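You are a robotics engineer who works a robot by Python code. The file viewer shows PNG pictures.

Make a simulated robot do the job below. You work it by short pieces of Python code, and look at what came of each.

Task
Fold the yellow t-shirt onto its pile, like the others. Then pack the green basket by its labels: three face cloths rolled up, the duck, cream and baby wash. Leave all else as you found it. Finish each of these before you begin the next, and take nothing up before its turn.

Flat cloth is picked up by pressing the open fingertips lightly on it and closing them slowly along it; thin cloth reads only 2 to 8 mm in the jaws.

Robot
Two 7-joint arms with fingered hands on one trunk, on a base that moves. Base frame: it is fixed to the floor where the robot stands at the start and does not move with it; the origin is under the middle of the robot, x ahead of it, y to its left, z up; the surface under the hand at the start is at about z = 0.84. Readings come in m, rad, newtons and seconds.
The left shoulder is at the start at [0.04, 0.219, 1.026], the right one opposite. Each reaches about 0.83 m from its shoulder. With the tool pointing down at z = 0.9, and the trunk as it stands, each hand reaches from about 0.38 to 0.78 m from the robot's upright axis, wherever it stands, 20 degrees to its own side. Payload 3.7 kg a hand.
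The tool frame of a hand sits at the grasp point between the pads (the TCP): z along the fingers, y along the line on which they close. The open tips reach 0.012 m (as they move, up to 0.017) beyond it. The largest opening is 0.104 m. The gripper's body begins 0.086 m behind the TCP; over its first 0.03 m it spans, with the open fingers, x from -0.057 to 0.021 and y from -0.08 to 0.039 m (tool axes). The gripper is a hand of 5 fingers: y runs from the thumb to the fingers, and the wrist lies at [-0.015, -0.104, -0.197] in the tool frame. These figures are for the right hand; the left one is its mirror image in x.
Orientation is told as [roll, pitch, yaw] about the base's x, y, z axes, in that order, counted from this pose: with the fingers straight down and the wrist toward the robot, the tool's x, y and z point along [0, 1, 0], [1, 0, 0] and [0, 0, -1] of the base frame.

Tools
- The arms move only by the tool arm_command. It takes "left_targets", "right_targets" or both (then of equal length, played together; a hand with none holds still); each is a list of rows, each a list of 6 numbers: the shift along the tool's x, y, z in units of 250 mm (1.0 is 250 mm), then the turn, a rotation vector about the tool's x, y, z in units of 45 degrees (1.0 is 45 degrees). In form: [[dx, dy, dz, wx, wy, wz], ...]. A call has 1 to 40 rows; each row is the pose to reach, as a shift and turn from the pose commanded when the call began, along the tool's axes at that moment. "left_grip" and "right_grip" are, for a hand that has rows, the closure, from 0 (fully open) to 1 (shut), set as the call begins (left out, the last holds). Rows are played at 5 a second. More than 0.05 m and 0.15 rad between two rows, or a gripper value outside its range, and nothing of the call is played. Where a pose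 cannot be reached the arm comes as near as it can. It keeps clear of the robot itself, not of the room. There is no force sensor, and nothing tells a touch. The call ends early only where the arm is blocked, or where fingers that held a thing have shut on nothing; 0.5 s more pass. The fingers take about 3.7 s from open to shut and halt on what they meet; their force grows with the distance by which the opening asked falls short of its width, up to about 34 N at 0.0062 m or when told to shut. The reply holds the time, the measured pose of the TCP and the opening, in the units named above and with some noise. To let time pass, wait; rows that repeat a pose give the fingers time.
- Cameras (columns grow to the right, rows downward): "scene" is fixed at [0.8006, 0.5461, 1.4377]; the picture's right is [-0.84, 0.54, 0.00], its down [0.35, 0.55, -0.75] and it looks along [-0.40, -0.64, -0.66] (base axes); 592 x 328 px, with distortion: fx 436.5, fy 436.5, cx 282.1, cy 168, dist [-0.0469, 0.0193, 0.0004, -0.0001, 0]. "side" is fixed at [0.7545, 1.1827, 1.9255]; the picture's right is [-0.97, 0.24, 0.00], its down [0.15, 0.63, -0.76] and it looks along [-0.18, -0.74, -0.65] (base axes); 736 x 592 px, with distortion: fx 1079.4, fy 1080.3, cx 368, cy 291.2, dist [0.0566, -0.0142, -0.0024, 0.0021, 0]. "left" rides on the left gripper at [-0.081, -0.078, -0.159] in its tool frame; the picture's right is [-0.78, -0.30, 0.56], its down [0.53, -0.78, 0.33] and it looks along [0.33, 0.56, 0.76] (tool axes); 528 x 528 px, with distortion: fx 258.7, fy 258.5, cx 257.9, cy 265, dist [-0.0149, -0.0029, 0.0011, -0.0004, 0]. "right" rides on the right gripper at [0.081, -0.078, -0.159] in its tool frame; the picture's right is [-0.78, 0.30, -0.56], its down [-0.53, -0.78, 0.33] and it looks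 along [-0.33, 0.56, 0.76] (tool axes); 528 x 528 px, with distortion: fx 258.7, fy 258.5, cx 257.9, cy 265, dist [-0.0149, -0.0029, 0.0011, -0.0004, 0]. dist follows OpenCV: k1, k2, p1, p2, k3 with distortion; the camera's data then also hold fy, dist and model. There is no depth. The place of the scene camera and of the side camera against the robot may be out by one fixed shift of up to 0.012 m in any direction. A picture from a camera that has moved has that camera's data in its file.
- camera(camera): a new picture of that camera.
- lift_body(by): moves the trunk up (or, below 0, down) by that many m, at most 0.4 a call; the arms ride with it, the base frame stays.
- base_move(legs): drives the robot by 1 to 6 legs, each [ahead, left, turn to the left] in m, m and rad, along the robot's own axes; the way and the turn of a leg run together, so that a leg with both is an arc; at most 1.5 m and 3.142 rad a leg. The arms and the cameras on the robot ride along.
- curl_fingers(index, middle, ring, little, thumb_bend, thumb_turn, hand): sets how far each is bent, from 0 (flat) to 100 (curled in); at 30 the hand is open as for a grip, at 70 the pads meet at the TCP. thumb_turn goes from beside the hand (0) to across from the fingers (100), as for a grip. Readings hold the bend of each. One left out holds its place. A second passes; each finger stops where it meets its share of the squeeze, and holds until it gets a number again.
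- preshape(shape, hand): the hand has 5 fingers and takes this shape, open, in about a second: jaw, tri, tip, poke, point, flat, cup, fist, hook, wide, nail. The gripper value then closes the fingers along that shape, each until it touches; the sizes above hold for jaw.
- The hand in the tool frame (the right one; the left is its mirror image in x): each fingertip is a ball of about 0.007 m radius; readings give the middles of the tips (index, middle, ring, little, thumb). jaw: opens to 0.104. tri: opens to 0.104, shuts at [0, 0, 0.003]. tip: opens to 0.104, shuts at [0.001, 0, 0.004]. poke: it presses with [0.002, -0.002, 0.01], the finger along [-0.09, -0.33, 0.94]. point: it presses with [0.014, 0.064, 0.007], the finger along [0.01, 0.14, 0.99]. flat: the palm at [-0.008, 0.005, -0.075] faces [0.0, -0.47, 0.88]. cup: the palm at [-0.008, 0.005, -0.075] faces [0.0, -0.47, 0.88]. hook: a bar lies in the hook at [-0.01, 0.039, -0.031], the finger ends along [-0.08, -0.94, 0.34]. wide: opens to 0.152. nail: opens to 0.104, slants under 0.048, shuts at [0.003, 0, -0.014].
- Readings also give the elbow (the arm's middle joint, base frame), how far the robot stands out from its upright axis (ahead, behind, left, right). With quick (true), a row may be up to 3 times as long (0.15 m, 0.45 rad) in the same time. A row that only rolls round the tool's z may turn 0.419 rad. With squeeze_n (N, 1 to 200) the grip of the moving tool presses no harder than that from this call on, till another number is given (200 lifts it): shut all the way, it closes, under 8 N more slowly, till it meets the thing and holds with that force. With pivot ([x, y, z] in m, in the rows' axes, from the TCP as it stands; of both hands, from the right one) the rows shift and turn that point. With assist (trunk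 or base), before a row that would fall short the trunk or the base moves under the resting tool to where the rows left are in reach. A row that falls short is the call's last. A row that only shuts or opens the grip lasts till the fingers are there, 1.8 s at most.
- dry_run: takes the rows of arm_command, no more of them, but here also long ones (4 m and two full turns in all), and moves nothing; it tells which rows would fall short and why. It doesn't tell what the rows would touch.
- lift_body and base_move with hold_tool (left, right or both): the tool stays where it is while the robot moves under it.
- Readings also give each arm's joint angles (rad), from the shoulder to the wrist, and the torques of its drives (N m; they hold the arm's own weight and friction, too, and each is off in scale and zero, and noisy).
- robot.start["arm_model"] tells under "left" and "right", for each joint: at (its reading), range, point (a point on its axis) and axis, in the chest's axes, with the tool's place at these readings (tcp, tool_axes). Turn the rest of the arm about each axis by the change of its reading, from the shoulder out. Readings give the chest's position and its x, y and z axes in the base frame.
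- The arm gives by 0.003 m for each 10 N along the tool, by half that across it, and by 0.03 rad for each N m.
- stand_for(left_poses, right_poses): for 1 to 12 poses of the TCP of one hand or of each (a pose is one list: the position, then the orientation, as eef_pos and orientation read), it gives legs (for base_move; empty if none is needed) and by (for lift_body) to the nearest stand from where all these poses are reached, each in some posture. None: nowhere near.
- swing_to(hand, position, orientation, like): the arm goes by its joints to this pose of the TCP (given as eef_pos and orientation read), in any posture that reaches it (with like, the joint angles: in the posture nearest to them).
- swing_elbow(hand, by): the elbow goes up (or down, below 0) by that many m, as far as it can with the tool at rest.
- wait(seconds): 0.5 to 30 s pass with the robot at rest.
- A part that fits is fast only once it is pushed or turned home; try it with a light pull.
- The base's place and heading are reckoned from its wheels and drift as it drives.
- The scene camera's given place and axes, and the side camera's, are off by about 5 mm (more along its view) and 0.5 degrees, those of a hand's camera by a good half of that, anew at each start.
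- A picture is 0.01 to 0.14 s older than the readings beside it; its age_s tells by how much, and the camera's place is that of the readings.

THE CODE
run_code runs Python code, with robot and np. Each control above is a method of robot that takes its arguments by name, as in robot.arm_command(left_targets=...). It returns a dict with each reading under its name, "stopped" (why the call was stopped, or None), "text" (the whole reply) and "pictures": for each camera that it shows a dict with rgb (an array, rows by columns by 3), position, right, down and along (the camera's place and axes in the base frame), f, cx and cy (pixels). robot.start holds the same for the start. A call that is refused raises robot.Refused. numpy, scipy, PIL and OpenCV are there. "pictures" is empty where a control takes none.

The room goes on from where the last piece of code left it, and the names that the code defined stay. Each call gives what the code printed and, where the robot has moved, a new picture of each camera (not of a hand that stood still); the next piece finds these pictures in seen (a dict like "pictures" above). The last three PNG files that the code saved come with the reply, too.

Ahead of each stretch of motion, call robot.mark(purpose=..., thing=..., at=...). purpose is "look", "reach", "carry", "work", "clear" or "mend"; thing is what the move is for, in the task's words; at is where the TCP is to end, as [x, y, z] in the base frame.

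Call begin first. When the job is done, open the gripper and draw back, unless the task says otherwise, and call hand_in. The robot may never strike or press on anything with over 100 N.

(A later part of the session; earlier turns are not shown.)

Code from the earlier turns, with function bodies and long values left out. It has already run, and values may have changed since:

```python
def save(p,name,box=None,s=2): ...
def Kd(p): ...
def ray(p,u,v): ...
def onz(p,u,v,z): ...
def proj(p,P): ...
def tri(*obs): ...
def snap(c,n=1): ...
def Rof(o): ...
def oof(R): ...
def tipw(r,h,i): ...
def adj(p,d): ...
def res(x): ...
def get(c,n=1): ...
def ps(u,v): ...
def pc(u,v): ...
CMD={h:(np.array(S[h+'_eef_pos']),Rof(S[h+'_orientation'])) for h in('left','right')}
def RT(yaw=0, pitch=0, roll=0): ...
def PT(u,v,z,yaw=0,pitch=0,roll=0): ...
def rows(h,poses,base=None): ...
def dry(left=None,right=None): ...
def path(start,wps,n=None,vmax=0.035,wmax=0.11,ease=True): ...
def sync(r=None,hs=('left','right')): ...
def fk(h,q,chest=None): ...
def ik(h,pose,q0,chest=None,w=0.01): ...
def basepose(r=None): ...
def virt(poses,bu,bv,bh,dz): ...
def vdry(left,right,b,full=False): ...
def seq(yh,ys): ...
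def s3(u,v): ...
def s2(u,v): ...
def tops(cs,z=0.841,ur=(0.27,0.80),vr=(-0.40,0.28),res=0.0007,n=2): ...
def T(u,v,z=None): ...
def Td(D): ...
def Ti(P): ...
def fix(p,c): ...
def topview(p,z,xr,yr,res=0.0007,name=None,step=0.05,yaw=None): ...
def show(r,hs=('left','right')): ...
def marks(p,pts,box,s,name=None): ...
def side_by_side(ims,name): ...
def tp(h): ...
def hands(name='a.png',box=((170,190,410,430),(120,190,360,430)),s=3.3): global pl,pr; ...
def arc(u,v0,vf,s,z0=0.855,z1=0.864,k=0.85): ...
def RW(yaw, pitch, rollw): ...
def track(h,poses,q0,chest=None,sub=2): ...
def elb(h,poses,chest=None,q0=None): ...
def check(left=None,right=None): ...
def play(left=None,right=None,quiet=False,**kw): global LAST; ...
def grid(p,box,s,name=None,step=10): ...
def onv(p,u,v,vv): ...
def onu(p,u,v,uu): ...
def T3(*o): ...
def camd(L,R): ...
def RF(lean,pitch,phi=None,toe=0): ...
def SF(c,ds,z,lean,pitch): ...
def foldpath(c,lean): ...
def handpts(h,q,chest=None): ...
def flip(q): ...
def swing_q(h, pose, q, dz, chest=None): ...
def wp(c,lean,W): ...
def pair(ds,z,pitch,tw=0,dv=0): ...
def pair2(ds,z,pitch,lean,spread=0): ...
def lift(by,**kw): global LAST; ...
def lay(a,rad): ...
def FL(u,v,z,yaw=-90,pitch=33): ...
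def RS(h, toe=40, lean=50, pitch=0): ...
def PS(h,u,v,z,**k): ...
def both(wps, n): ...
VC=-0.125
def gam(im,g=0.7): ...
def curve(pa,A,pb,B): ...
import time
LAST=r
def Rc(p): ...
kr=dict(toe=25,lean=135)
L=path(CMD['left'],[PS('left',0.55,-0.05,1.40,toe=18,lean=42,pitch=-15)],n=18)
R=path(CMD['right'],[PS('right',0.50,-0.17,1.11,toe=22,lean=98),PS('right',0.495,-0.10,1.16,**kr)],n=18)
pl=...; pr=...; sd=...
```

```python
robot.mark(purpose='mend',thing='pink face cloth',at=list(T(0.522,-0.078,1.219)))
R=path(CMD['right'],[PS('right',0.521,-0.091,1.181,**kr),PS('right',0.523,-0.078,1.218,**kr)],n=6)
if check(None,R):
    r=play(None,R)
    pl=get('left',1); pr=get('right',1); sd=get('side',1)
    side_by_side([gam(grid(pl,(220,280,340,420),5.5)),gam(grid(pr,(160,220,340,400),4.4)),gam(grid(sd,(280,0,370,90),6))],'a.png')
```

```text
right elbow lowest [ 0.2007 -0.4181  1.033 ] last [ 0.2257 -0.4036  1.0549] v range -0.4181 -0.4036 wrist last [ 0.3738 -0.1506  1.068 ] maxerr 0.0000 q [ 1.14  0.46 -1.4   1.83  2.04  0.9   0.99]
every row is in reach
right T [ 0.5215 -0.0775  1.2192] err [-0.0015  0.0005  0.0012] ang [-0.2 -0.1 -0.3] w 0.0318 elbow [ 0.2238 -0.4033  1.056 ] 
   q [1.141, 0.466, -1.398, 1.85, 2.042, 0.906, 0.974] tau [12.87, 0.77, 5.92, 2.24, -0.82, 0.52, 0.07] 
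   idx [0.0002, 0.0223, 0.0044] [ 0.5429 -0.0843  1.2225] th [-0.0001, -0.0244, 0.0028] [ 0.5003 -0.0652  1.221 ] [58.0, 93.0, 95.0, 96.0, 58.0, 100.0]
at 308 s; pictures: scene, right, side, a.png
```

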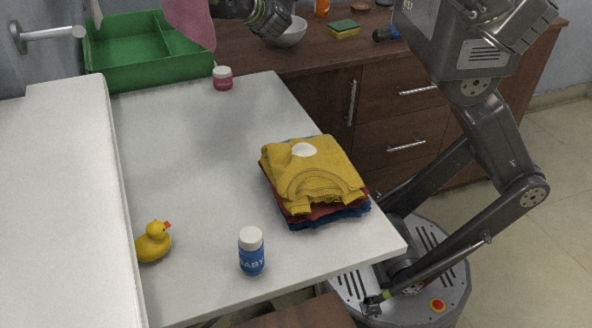

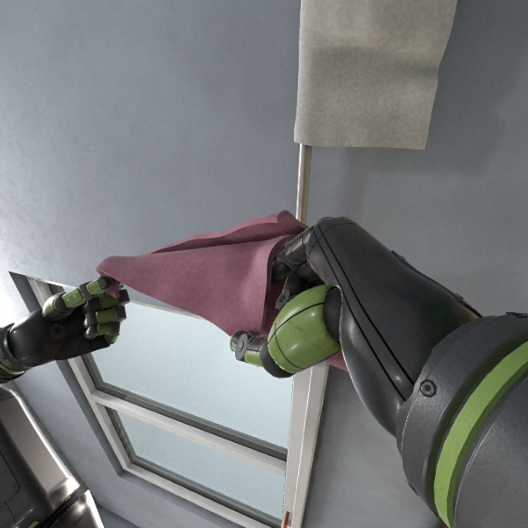

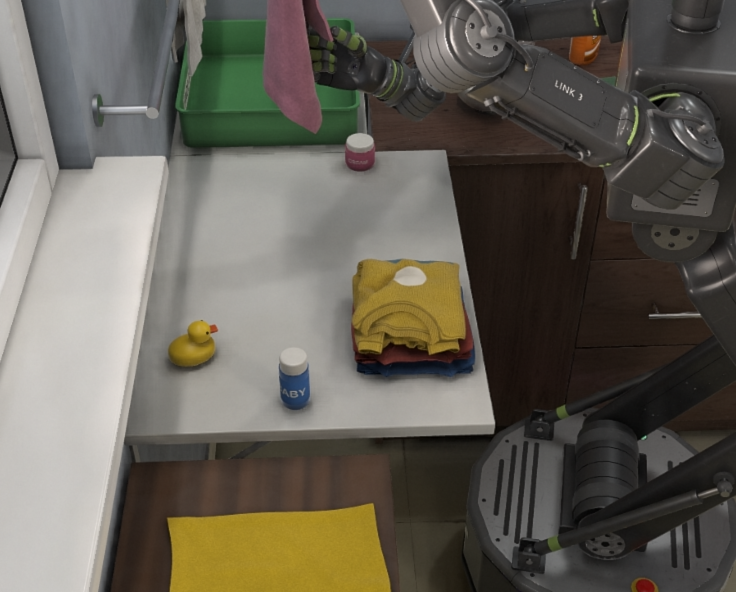

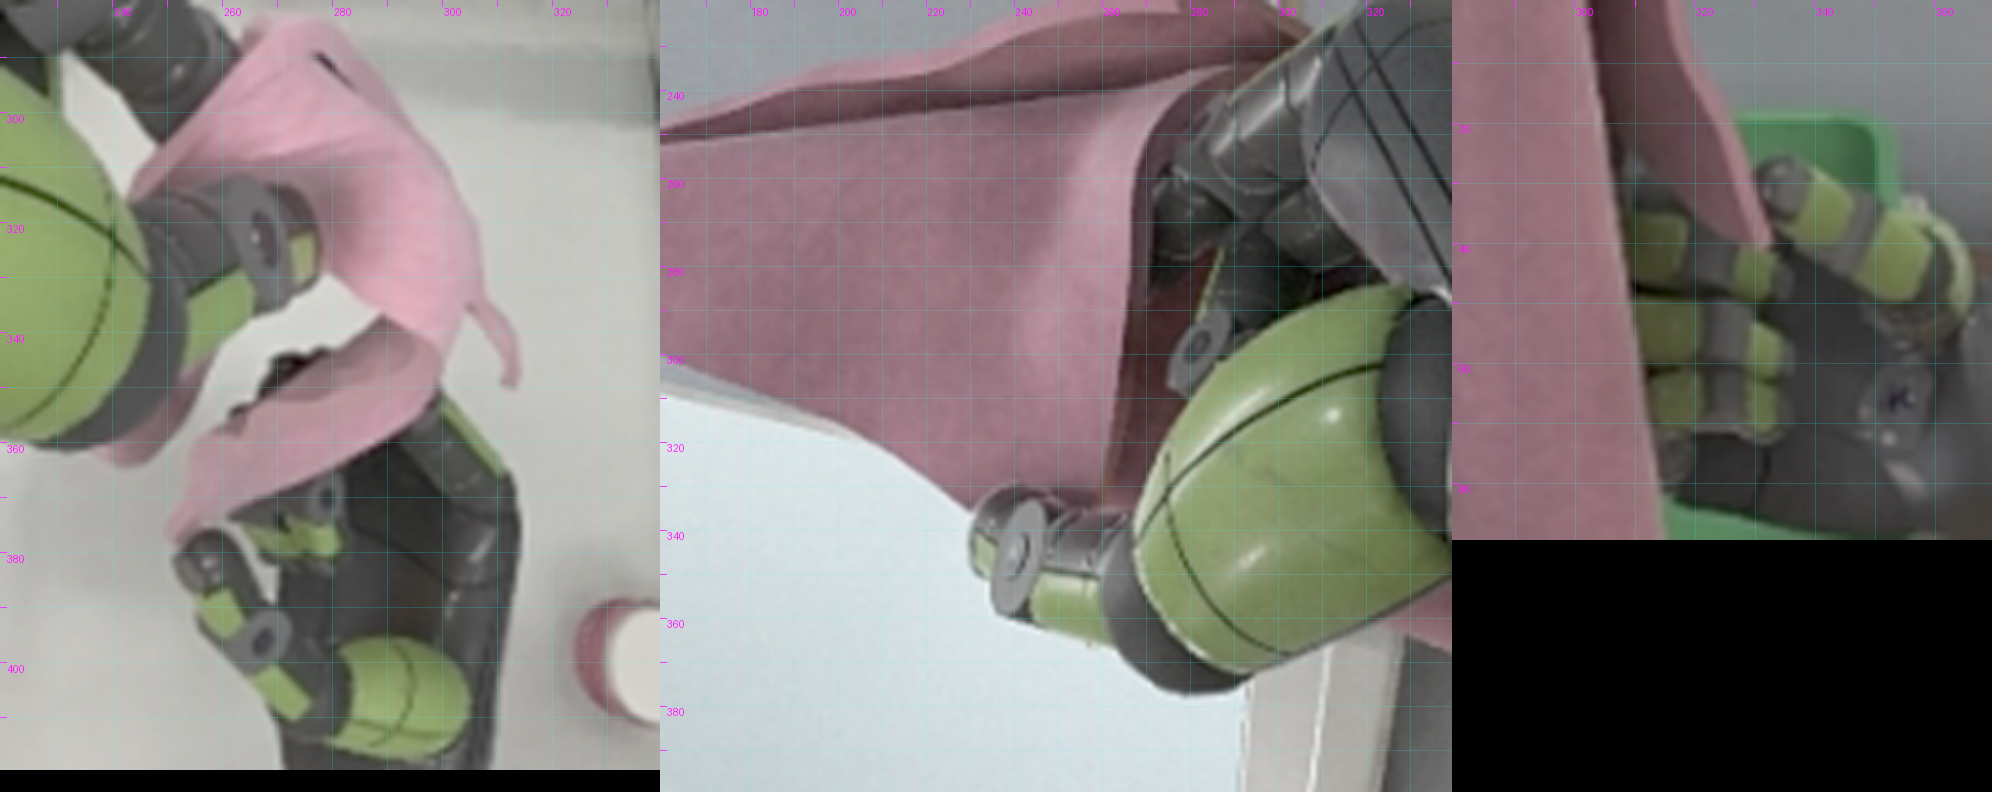

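```python
robot.mark(purpose='mend',thing='pink face cloth',at=list(T(0.50,-0.226,1.22)))
L=path(CMD['left'],[PS('left',0.53,-0.035,1.32,toe=20,lean=45,pitch=-12),PS('left',0.50,-0.023,1.22,toe=22,lean=48,pitch=0)],n=20)
R=path(CMD['right'],[PS('right',0.51,-0.17,1.195,toe=22,lean=93,pitch=-5),PS('right',0.50,-0.226,1.22,toe=28,lean=48,pitch=0)],n=20)
print(camd(L,R),np.round([np.linalg.norm(a[0]-b[0]) for a,b in zip(L,R)],3))
if check(L,R):
    r=play(None,[CMD['right']]*7,right_grip=1)
    r=play(L,R)
    hands('a.png',box=((180,200,528,528),(0,200,348,528)),s=2.6)
```

```text
[0.47 0.46 0.45 0.44 0.43 0.42 0.41 0.39 0.38 0.37 0.35 0.34 0.32 0.31
 0.3  0.29 0.28 0.27 0.26 0.25] [0.184 0.183 0.181 0.18  0.179 0.179 0.178 0.178 0.178 0.179 0.179 0.181
 0.182 0.185 0.187 0.19  0.193 0.196 0.199 0.203]
left elbow lowest [0.3728 0.3423 1.2063] last [0.3728 0.3423 1.2063] v range 0.2259 0.3423 wrist last [0.3445 0.083  1.3408] maxerr 0.0000 q [ 1.66  0.73 -1.03  2.14  1.   -1.64  2.15]
right elbow lowest [ 0.217  -0.4189  1.0627] last [ 0.0532 -0.3801  1.4434] v range -0.5086 -0.3801 wrist last [ 0.3126 -0.2601  1.377 ] maxerr 0.1137 q [ 2.86  0.49 -2.57  1.93  2.59 -0.16  1.03]
right hand would fall short: row 15, 16, 17, 18, 19, 20, 21 (row 15: joint 3, 5 at its end (1 is at the shoulder); short by 0.004 m and 0.052 rad; another posture of the arm reaches the last pose; with assist the robot looks for a place from which the rows are in reach)
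at 308 s; pictures: scene, side
```

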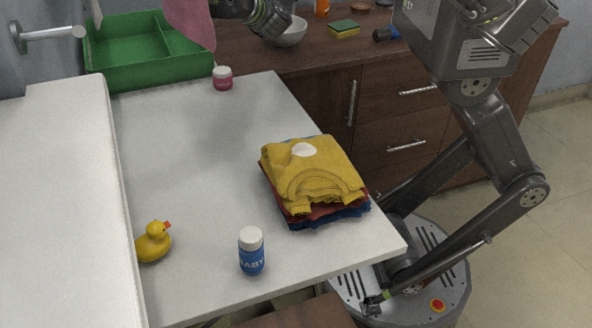

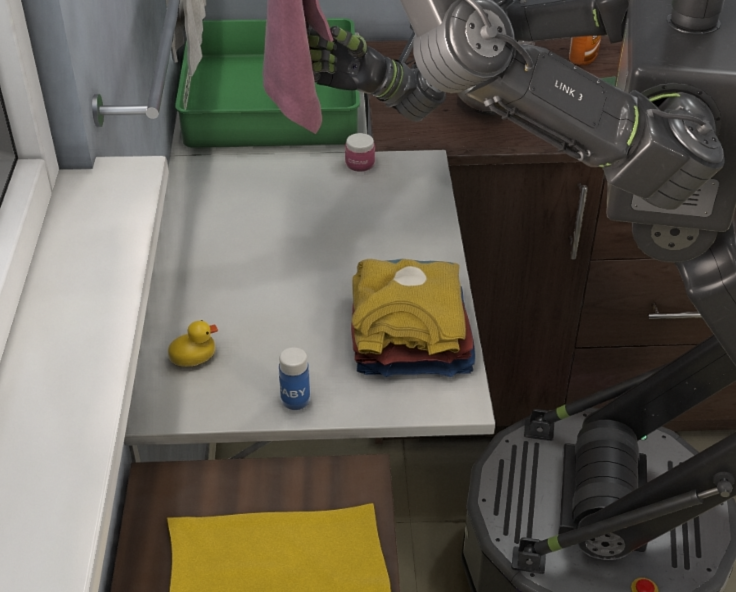

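```python
def jpath(h,q1,n,q0=None):
    q0=np.array(LAST[h+'_joint angles'] if q0 is None else q0); s=np.arange(1,n+1)/n; s=s-0.2*np.sin(2*np.pi*s)/(2*np.pi)
    P0=fk(h,q0); off=CMD[h][0]-P0[0]; dR=CMD[h][1]@P0[1].T
    return [(fk(h,q0+(q1-q0)*x)[0]+off,dR@fk(h,q0+(q1-q0)*x)[1]) for x in s]
goal=PS('right',0.51,-0.226,1.20,toe=25,lean=48,pitch=0)
q1=track('right',[goal]*3,[1.7,0.75,-1.55,1.8,1.7,-0.8,1.1])[-1][0]; print(q1.round(2))
R=jpath('right',q1,20)
for p,q in R[::2]+[R[-1]]: print(Ti(p).round(3),'z',np.round(Ti(q[:,2]),2),'y',np.round(Ti(q[:,1]),2))
L=path(CMD['left'],[PS('left',0.54,-0.035,1.32,toe=20,lean=45,pitch=-12),PS('left',0.51,-0.023,1.20,toe=22,lean=48,pitch=0)],n=20)
print(camd(L,R),np.round([np.linalg.norm(a[0]-b[0]) for a,b in zip(L,R)],3)); check(L,R)
```

```text
[ 1.93  0.92 -1.54  1.85  1.43 -0.89  1.59]
[ 0.519 -0.07   1.225] z [0.25 0.69 0.68] y [ 0.93 -0.38  0.04]
[ 0.511 -0.054  1.235] z [0.16 0.79 0.59] y [ 0.95 -0.28  0.11]
[ 0.503 -0.042  1.239] z [0.08 0.88 0.47] y [ 0.97 -0.17  0.16]
[ 0.497 -0.034  1.236] z [0.02 0.95 0.3 ] y [ 0.98 -0.08  0.18]
[ 0.494 -0.037  1.225] z [-0.01  0.99  0.11] y [ 0.99 -0.01  0.17]
[ 0.497 -0.054  1.212] z [ 0.01  1.   -0.1 ] y [0.99 0.   0.12]
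[ 0.502 -0.083  1.2  ] z [ 0.06  0.96 -0.29] y [ 1.   -0.04  0.07]
[ 0.509 -0.121  1.194] z [ 0.13  0.89 -0.44] y [ 0.99 -0.13  0.03]
[ 0.513 -0.162  1.192] z [ 0.2   0.81 -0.55] y [ 0.97 -0.24  0.01]
[ 0.514 -0.204  1.195] z [ 0.28  0.72 -0.64] y [ 0.93 -0.36 -0.  ]
[ 0.513 -0.226  1.198] z [ 0.31  0.68 -0.67] y [ 0.91 -0.42 -0.  ]
[0.46 0.44 0.42 0.4  0.38 0.36 0.34 0.32 0.3  0.29 0.27 0.26 0.25 0.24
 0.24 0.24 0.24 0.24 0.25 0.26] [0.171 0.157 0.145 0.134 0.124 0.116 0.109 0.103 0.097 0.092 0.087 0.086
 0.089 0.096 0.108 0.124 0.142 0.161 0.181 0.203]
left elbow lowest [0.3717 0.3468 1.1935] last [0.3717 0.3468 1.1935] v range 0.2263 0.3468 wrist last [0.3545 0.083  1.3208] maxerr 0.0000 q [ 1.61  0.75 -1.06  2.15  0.95 -1.6   2.15]
right elbow lowest [ 0.226  -0.409   1.0645] last [ 0.0655 -0.3666  1.4478] v range -0.4639 -0.3666 wrist last [ 0.3203 -0.2459  1.3666] maxerr 0.1562 q [ 2.84  0.43 -2.57  1.93  0.54  0.14  3.  ]
every row is in reach
at 308 s; pictures: scene, side
```

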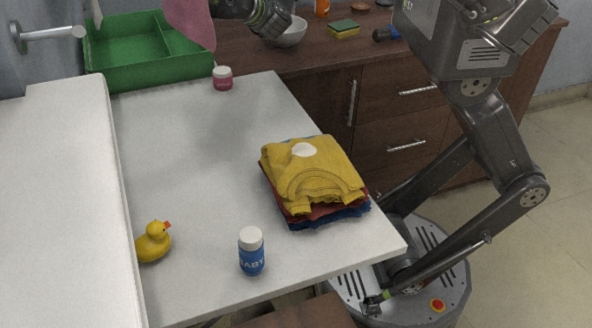

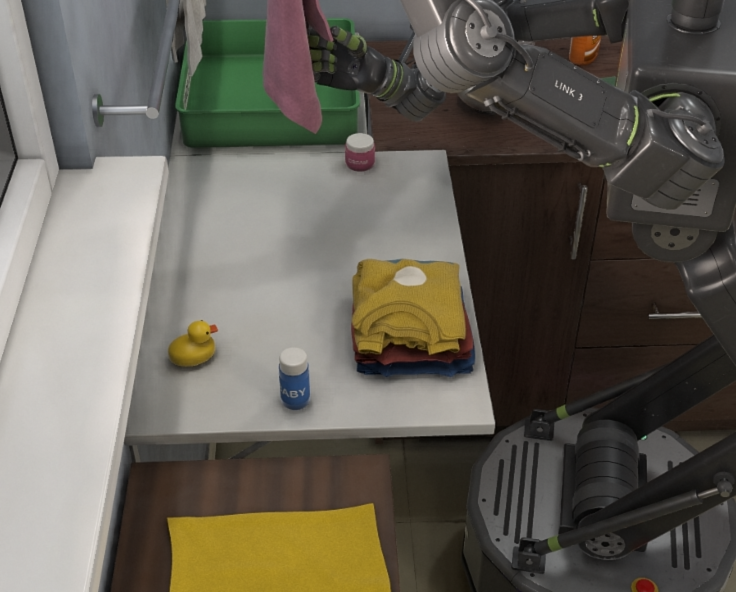

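```python
for t1,t2 in ((15,8),(10,2),(5,-3),(12,12),(0,-8)):
    R=path(CMD['right'],[PS('right',0.51,-0.15,1.18,toe=t1,lean=103),PS('right',0.51,-0.205,1.165,toe=t2,lean=75),PS('right',0.51,-0.226,1.16,toe=20,lean=48)],n=22)
    print(t1,t2); check(None,R)
```

```text
15 8
right elbow lowest [ 0.2169 -0.4184  1.0616] last [ 0.1348 -0.5069  1.1948] v range -0.5135 -0.4184 wrist last [ 0.3582 -0.3373  1.2808] maxerr 0.0000 q [ 1.65  0.94 -1.32  1.86  1.39 -0.9   1.43]
every row is in reach
10 2
right elbow lowest [ 0.2166 -0.4189  1.062 ] last [ 0.0914 -0.4033  1.4162] v range -0.5058 -0.4033 wrist last [ 0.3436 -0.2846  1.3246] maxerr 0.1131 q [ 2.69  0.54 -2.57  1.9   0.39  0.11  3.  ]
every row is in reach
5 -3
right elbow lowest [ 0.2165 -0.4192  1.0623] last [ 0.0914 -0.4034  1.4162] v range -0.499 -0.4034 wrist last [ 0.3436 -0.2846  1.3246] maxerr 0.1131 q [ 2.69  0.54 -2.57  1.9   0.39  0.11  3.  ]
every row is in reach
12 12
right elbow lowest [ 0.2171 -0.418   1.0616] last [ 0.0914 -0.4033  1.4162] v range -0.5116 -0.4033 wrist last [ 0.3436 -0.2846  1.3247] maxerr 0.1132 q [ 2.69  0.54 -2.57  1.9   0.39  0.11  3.  ]
every row is in reach
0 -8
right elbow lowest [ 0.2165 -0.4193  1.0626] last [ 0.0914 -0.4034  1.4162] v range -0.4918 -0.4034 wrist last [ 0.3436 -0.2846  1.3246] maxerr 0.1131 q [ 2.69  0.54 -2.57  1.9   0.39  0.11  3.  ]
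every row is in reach
at 308 s; pictures: scene, side
```

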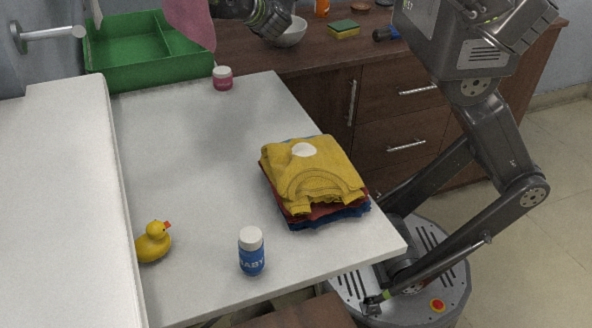

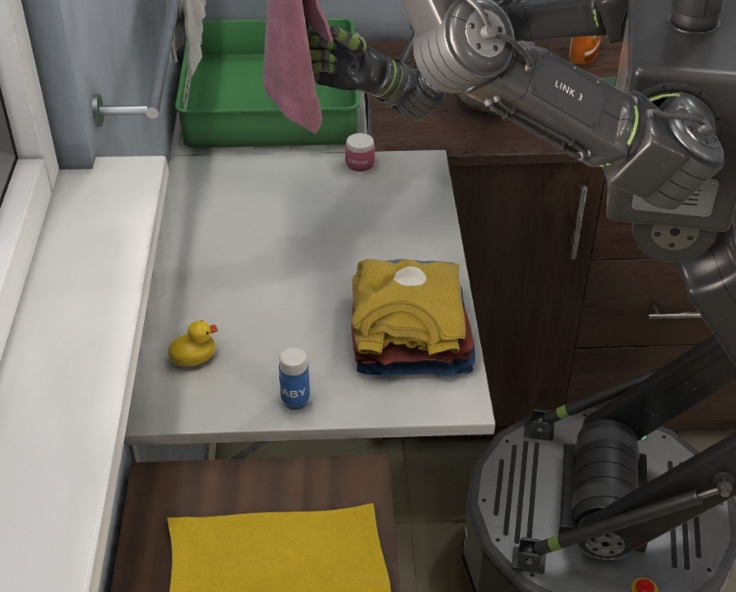

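```python
robot.mark(purpose='mend',thing='pink face cloth',at=list(T(0.51,-0.226,1.16)))
R=path(CMD['right'],[PS('right',0.51,-0.15,1.18,toe=15,lean=103),PS('right',0.51,-0.205,1.165,toe=8,lean=75),PS('right',0.51,-0.226,1.16,toe=20,lean=48)],n=22)
L=path(CMD['left'],[PS('left',0.535,-0.035,1.29,toe=20,lean=45,pitch=-12),PS('left',0.51,-0.021,1.16,toe=20,lean=48,pitch=0)],n=22)
print(camd(L,R),np.round([np.linalg.norm(a[0]-b[0]) for a,b in zip(L,R)],3))
if check(L,R):
    r=play(None,[CMD['right']]*7,right_grip=1)
    r=play(L,R)
    hands('a.png',box=((180,200,528,528),(0,200,348,528)),s=2.6)
```

```text
[0.47 0.46 0.46 0.45 0.44 0.43 0.42 0.41 0.4  0.39 0.38 0.37 0.37 0.36
 0.34 0.33 0.32 0.31 0.3  0.29 0.28 0.27] [0.184 0.182 0.18  0.179 0.178 0.177 0.176 0.176 0.176 0.178 0.181 0.184
 0.188 0.19  0.192 0.194 0.196 0.198 0.2   0.202 0.204 0.205]
left elbow lowest [0.3646 0.3612 1.1679] last [0.3646 0.3612 1.1679] v range 0.2261 0.3612 wrist last [0.3583 0.0904 1.2808] maxerr 0.0000 q [ 1.5   0.8  -1.08  2.21  0.88 -1.51  2.15]
right elbow lowest [ 0.2169 -0.4184  1.0616] last [ 0.1348 -0.5069  1.1948] v range -0.5135 -0.4184 wrist last [ 0.3582 -0.3373  1.2808] maxerr 0.0000 q [ 1.65  0.94 -1.32  1.86  1.39 -0.9   1.43]
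every row is in reach
right T [ 0.5216 -0.0776  1.2189] err [-0.0014  0.0004  0.0009] ang [-0.1  0.  -0.3] w 0.0 elbow [ 0.2228 -0.4033  1.0549] 
   q [1.141, 0.466, -1.398, 1.85, 2.04, 0.906, 0.974] tau [13.59, 0.29, 5.83, 2.21, -0.74, 0.47, 0.0] 
   idx [0.0015, 0.0097, 0.0054] [ 0.5316 -0.0792  1.2238] th [0.0003, -0.0049, 0.0039] [ 0.5183 -0.0732  1.2219] [64.0, 100.0, 100.0, 100.0, 70.0, 100.0]
left T [ 0.5088 -0.0206  1.1602] err [-0.0012  0.0004  0.0002] ang [-0.  -0.   0.1] w 0.0 elbow [0.363  0.3638 1.1741] 
   q [1.534, 0.805, -1.107, 2.213, 0.892, -1.504, 2.164] tau [8.0, 0.72, 7.19, -1.23, -1.06, 0.4, -0.35] 
   idx [-0.0008, 0.0058, 0.0034] [ 0.5153 -0.0214  1.1585] th [-0.0006, -0.0071, 0.0035] [ 0.5032 -0.0258  1.1583] [69.0, 100.0, 100.0, 100.0, 70.0, 100.0]
right T [ 0.509  -0.2261  1.161 ] err [-0.001  -0.0001  0.001 ] ang [-0.2 -0.4 -0. ] w 0.0 elbow [ 0.1305 -0.5066  1.196 ] 
   q [1.655, 0.948, -1.318, 1.866, 1.389, -0.895, 1.436] tau [12.82, -0.5, 6.01, -0.93, -0.38, 0.95, 0.07] 
   idx [0.0006, 0.0099, 0.005] [ 0.5197 -0.2256  1.1582] th [-0.0001, -0.0039, 0.0038] [ 0.5063 -0.2222  1.1584] [64.0, 100.0, 100.0, 100.0, 70.0, 100.0]
at 318 s; pictures: scene, right, left, side, a.png
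```

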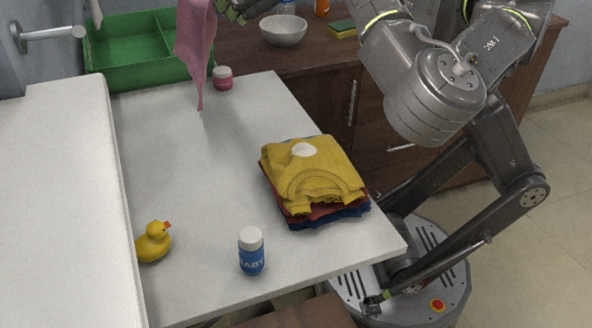

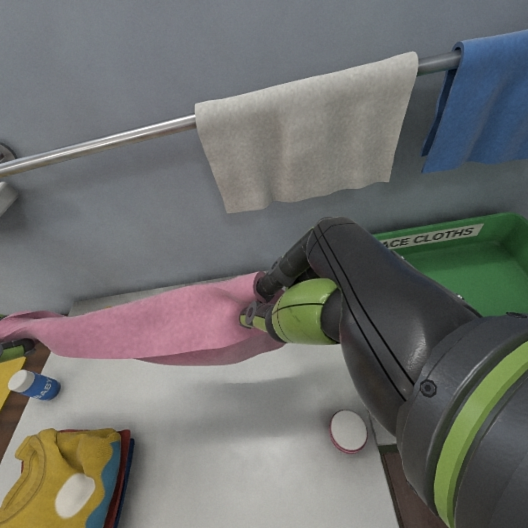

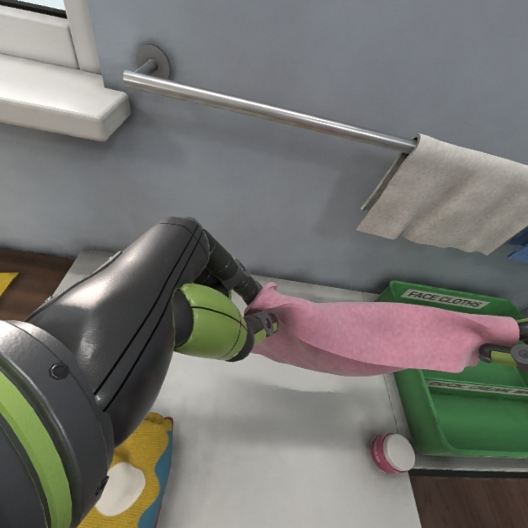

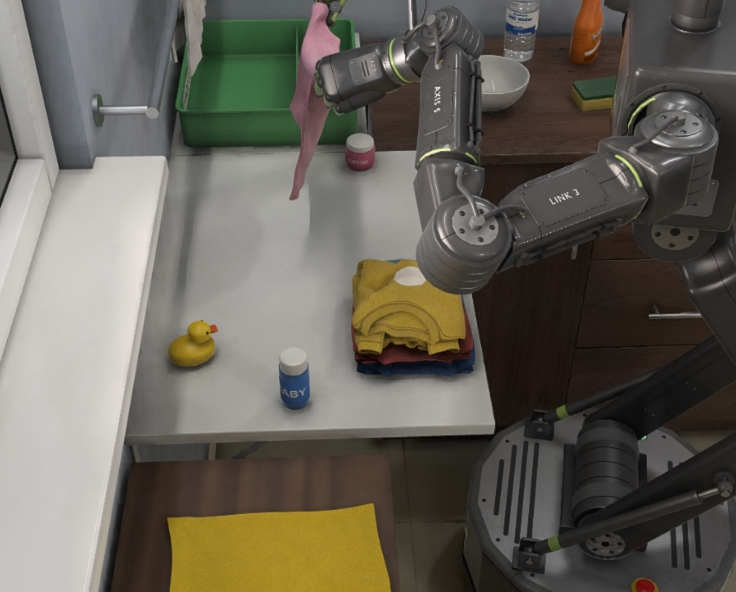

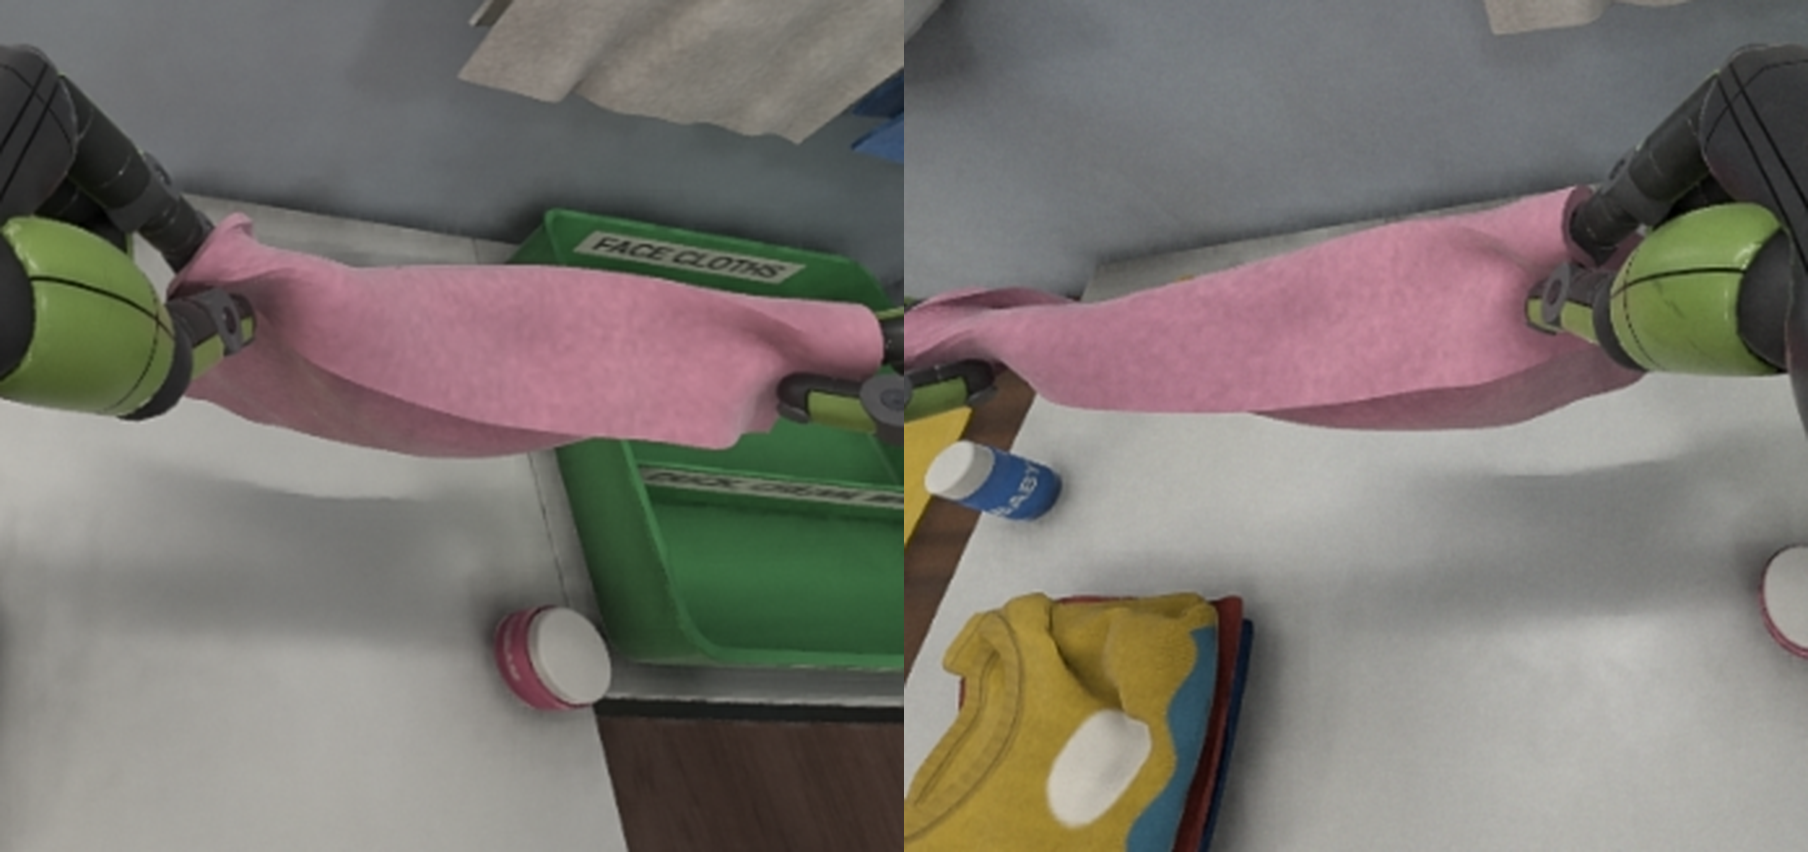

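```python
def both(wps,n):
    # wps: (u,vc,z,half,pitch,lean,toe)
    L=path(CMD['left'],[PS('left',u,vc+hf,z,pitch=p,lean=le,toe=to) for u,vc,z,hf,p,le,to in wps],n=n)
    R=path(CMD['right'],[PS('right',u,vc-hf,z,pitch=p,lean=le,toe=to) for u,vc,z,hf,p,le,to in wps],n=n)
    return L,R
HF=0.109
robot.mark(purpose='carry',thing='pink face cloth',at=list(T(0.668,VC+HF,0.887)))
L,R=both([(0.475,VC,1.11,0.107,0,48,28),(0.485,VC,1.055,HF,0,48,32),(0.55,VC,0.99,HF,0,48,33),(0.62,VC,0.93,HF,0,47,33),(0.668,VC,0.887,HF,0,46,33)],n=18)
if check(L,R):
    r=play(L,R)
    hands('a.png',box=((180,230,528,528),(0,230,348,528)),s=2.6)
    sd=get('side',2); sc=get('scene',2)
    side_by_side([grid(sd,(180,130,400,320),4.5),grid(sc,(110,70,290,220),4.5)],'b.png')
```

```text
left elbow lowest [0.3667 0.3121 1.0662] last [0.3667 0.3121 1.0662] v range 0.3121 0.361 wrist last [0.4975 0.0548 1.0132] maxerr 0.0000 q [ 1.15  0.62 -1.48  1.55  0.26 -0.99  2.41]
right elbow lowest [ 0.2343 -0.4104  1.0888] last [ 0.2343 -0.4104  1.0888] v range -0.5218 -0.4104 wrist last [ 0.4974 -0.3047  1.0132] maxerr 0.0000 q [ 1.28  0.48 -1.59  1.13  0.83 -0.42  1.73]
every row is in reach
left T [ 0.6672 -0.0151  0.8877] err [-0.0008  0.0009  0.0007] ang [-0.2 -0.3 -0.2] w 0.0 elbow [0.364  0.3159 1.0659] 
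   q [1.145, 0.627, -1.471, 1.569, 0.248, -1.0, 2.41] tau [9.51, 2.25, 7.66, 2.13, -1.1, 0.06, -0.29] 
   idx [-0.0008, 0.0058, 0.0034] [ 0.6738 -0.0144  0.8859] th [0.0012, -0.0072, 0.0027] [ 0.6618 -0.0199  0.8849] [69.0, 100.0, 100.0, 100.0, 70.0, 100.0]
right T [ 0.6684 -0.2344  0.89  ] err [ 0.0004 -0.0004  0.003 ] ang [-0.2 -0.3  0.1] w 0.0 elbow [ 0.2308 -0.413   1.0911] 
   q [1.278, 0.492, -1.581, 1.15, 0.803, -0.419, 1.738] tau [16.46, 1.66, 5.69, 0.53, -0.41, 0.73, 0.05] 
   idx [0.0013, 0.0101, 0.0064] [ 0.6799 -0.2352  0.8866] th [-0.0001, -0.0039, 0.0038] [ 0.6666 -0.23    0.8873] [64.0, 100.0, 100.0, 100.0, 70.0, 100.0]
at 322 s; pictures: scene, right, left, side, a.png, b.png
```

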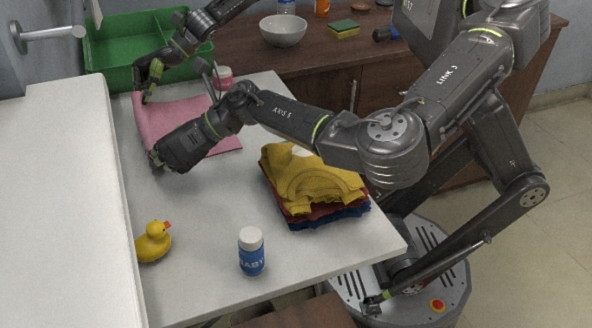

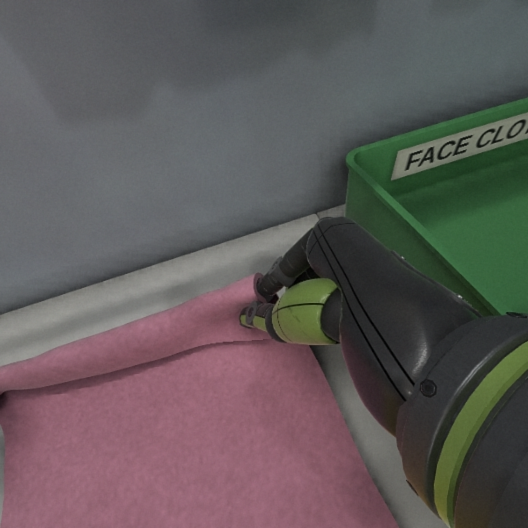

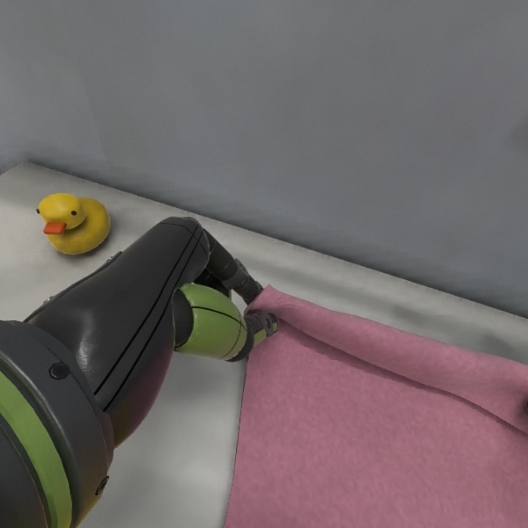

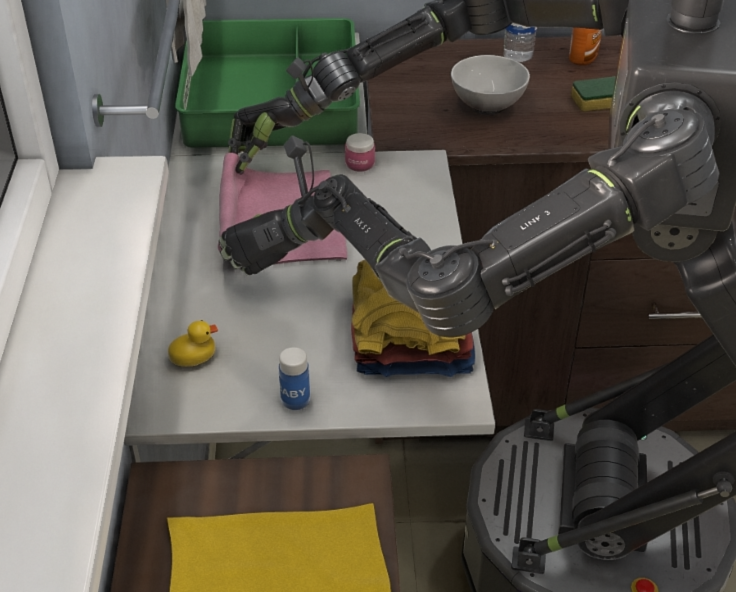

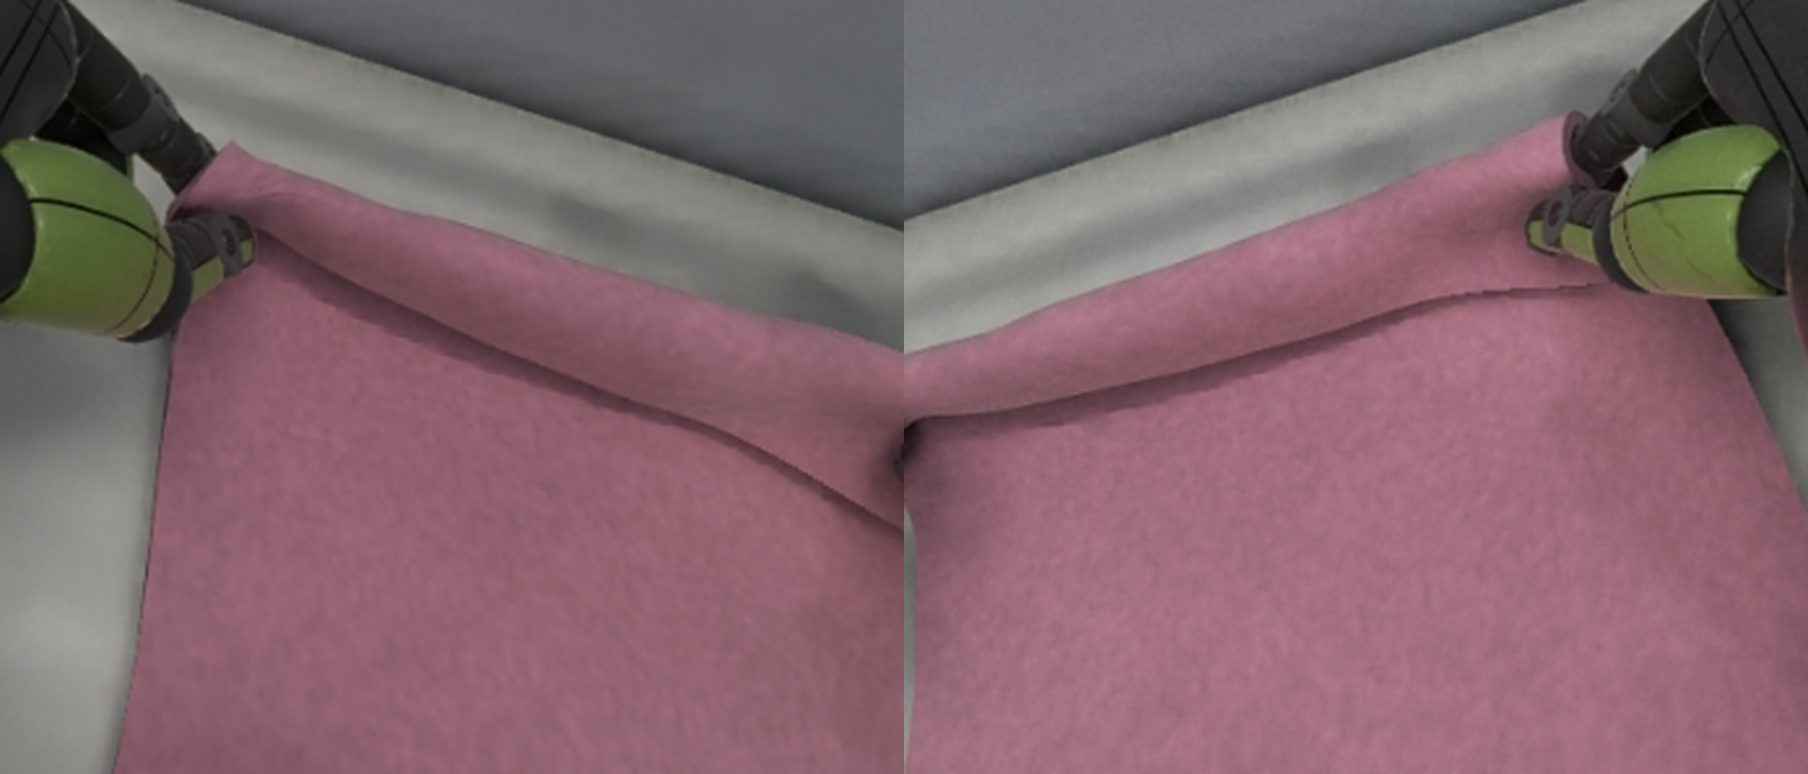

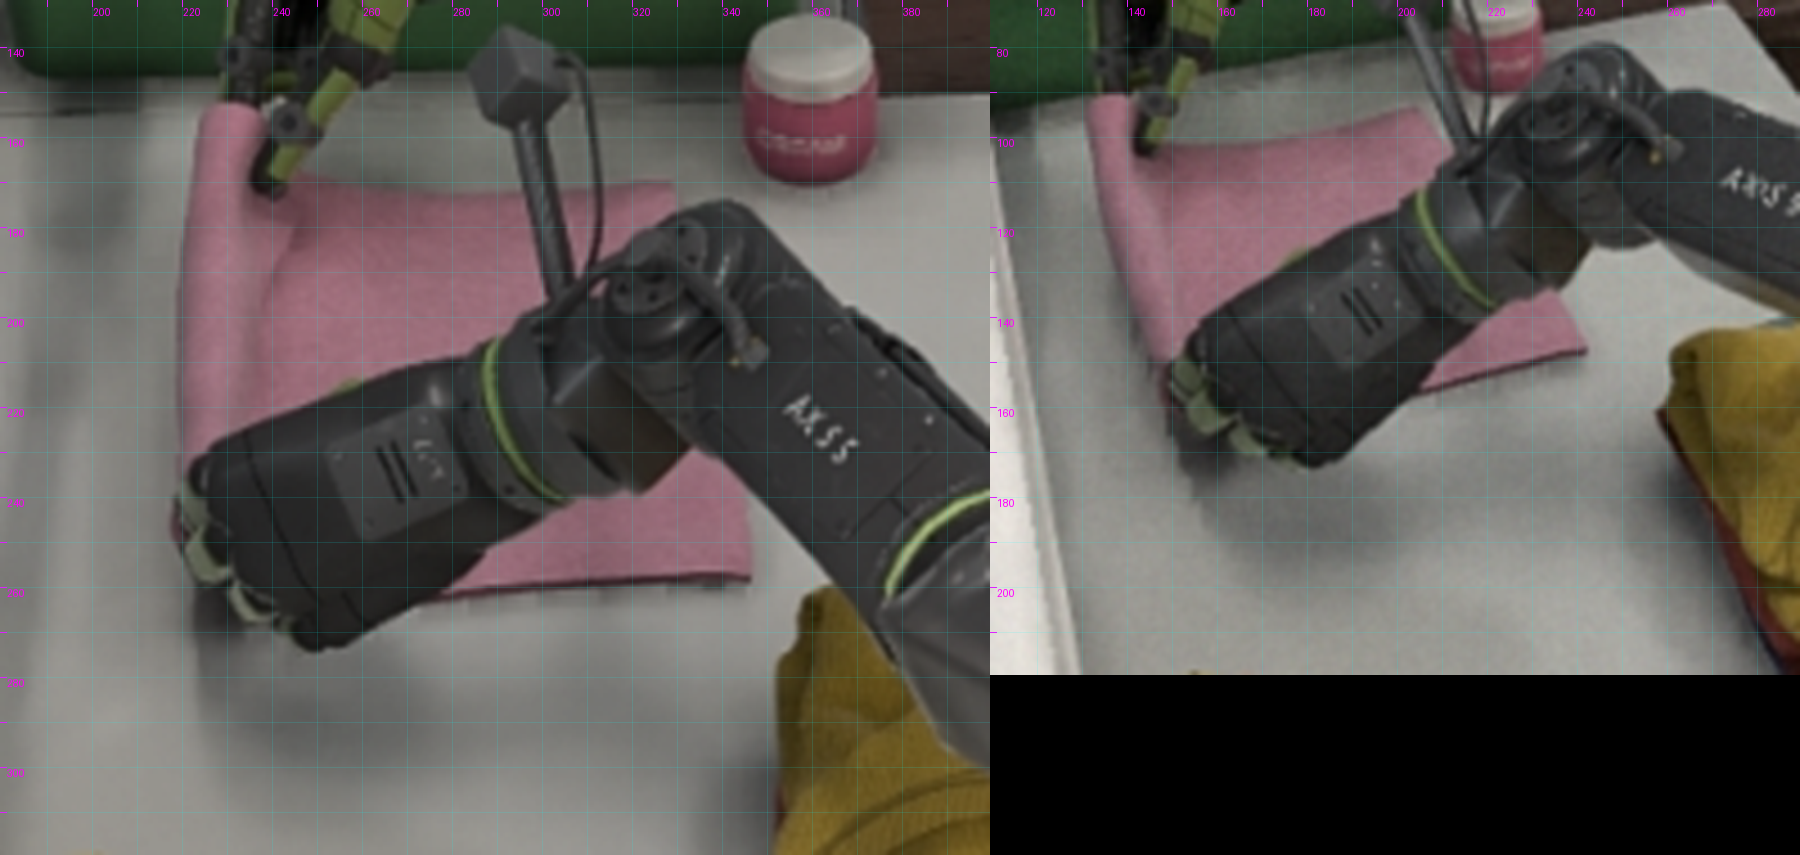

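```python
def low(h,poses):
    s=1 if h=='left' else -1; P=np.array([[s*0.053,0.0175,-0.036],[s*0.058,0.0,-0.06],[s*0.05,-0.03,-0.11],[s*0.036,0.022,-0.024],[0,-0.045,-0.035]])
    return np.round([(p+P@q.T)[:,2].min() for p,q in poses],3)
robot.mark(purpose='work',thing='pink face cloth',at=list(T(0.648,VC+HF,0.857)))
L=path(CMD['left'],[PS('left',u,VC+HF,z,pitch=p,lean=le,toe=33) for u,z,p,le in ((0.675,0.878,10,42),(0.672,0.866,14,38),(0.662,0.859,15,36),(0.647,0.857,15,35))],n=10)
R=path(CMD['right'],[PS('right',u,VC-HF,z,pitch=p,lean=le,toe=33) for u,z,p,le in ((0.675,0.882,18,41),(0.668,0.872,21,37),(0.654,0.864,21,35),(0.640,0.857,20,33))],n=10)
print(low('left',L),low('right',R))
if check(L,R):
    r=play(L,R)
    hands('a.png',box=((180,230,528,528),(0,230,348,528)),s=2.6)
    sd=get('side',2); sc=get('scene',2)
    side_by_side([grid(sd,(200,140,320,300),6),grid(sc,(120,80,220,190),8)],'b.png')
```

```text
[0.874 0.873 0.871 0.869 0.866 0.861 0.856 0.852 0.851 0.851] [0.874 0.873 0.873 0.872 0.871 0.869 0.864 0.859 0.855 0.851]
left elbow lowest [0.3602 0.2988 1.04  ] last [0.3602 0.2988 1.04  ] v range 0.2956 0.3106 wrist last [0.4569 0.0322 0.9644] maxerr 0.0000 q [ 1.06  0.57 -1.54  1.59 -0.04 -1.16  2.48]
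right elbow lowest [ 0.1888 -0.4039  1.0009] last [ 0.1849 -0.4091  1.0021] v range -0.4105 -0.396 wrist last [ 0.4425 -0.2776  0.9524] maxerr 0.0000 q [ 0.9   0.51 -1.21  1.33 -0.02 -0.54  1.96]
every row is in reach
left T [ 0.6465 -0.015   0.8572] err [-0.0005  0.001   0.0002] ang [-0.1  0.  -0.1] w 0.0 elbow [0.3588 0.3019 1.0411] 
   q [1.066, 0.571, -1.545, 1.595, -0.042, -1.168, 2.482] tau [8.95, 1.94, 6.89, 2.32, -1.05, -0.14, -0.32] 
   idx [-0.0008, 0.0058, 0.0034] [ 0.6531 -0.014   0.8566] th [0.0005, -0.0067, 0.0029] [ 0.6424 -0.0197  0.8534] [69.0, 100.0, 100.0, 100.0, 70.0, 100.0]
right T [ 0.6402 -0.2341  0.8597] err [ 0.0002 -0.0001  0.0027] ang [-0.  -0.6 -0.3] w 0.0 elbow [ 0.1822 -0.4092  1.0031] 
   q [0.902, 0.515, -1.21, 1.346, -0.037, -0.541, 1.984] tau [13.51, 2.69, 4.65, 2.54, -0.38, 0.3, -0.07] 
   idx [0.0013, 0.0101, 0.0064] [ 0.652  -0.2358  0.8592] th [-0.0001, -0.0039, 0.0038] [ 0.6393 -0.2303  0.8559] [64.0, 100.0, 100.0, 100.0, 70.0, 100.0]
at 325 s; pictures: scene, right, left, side, a.png, b.png
```

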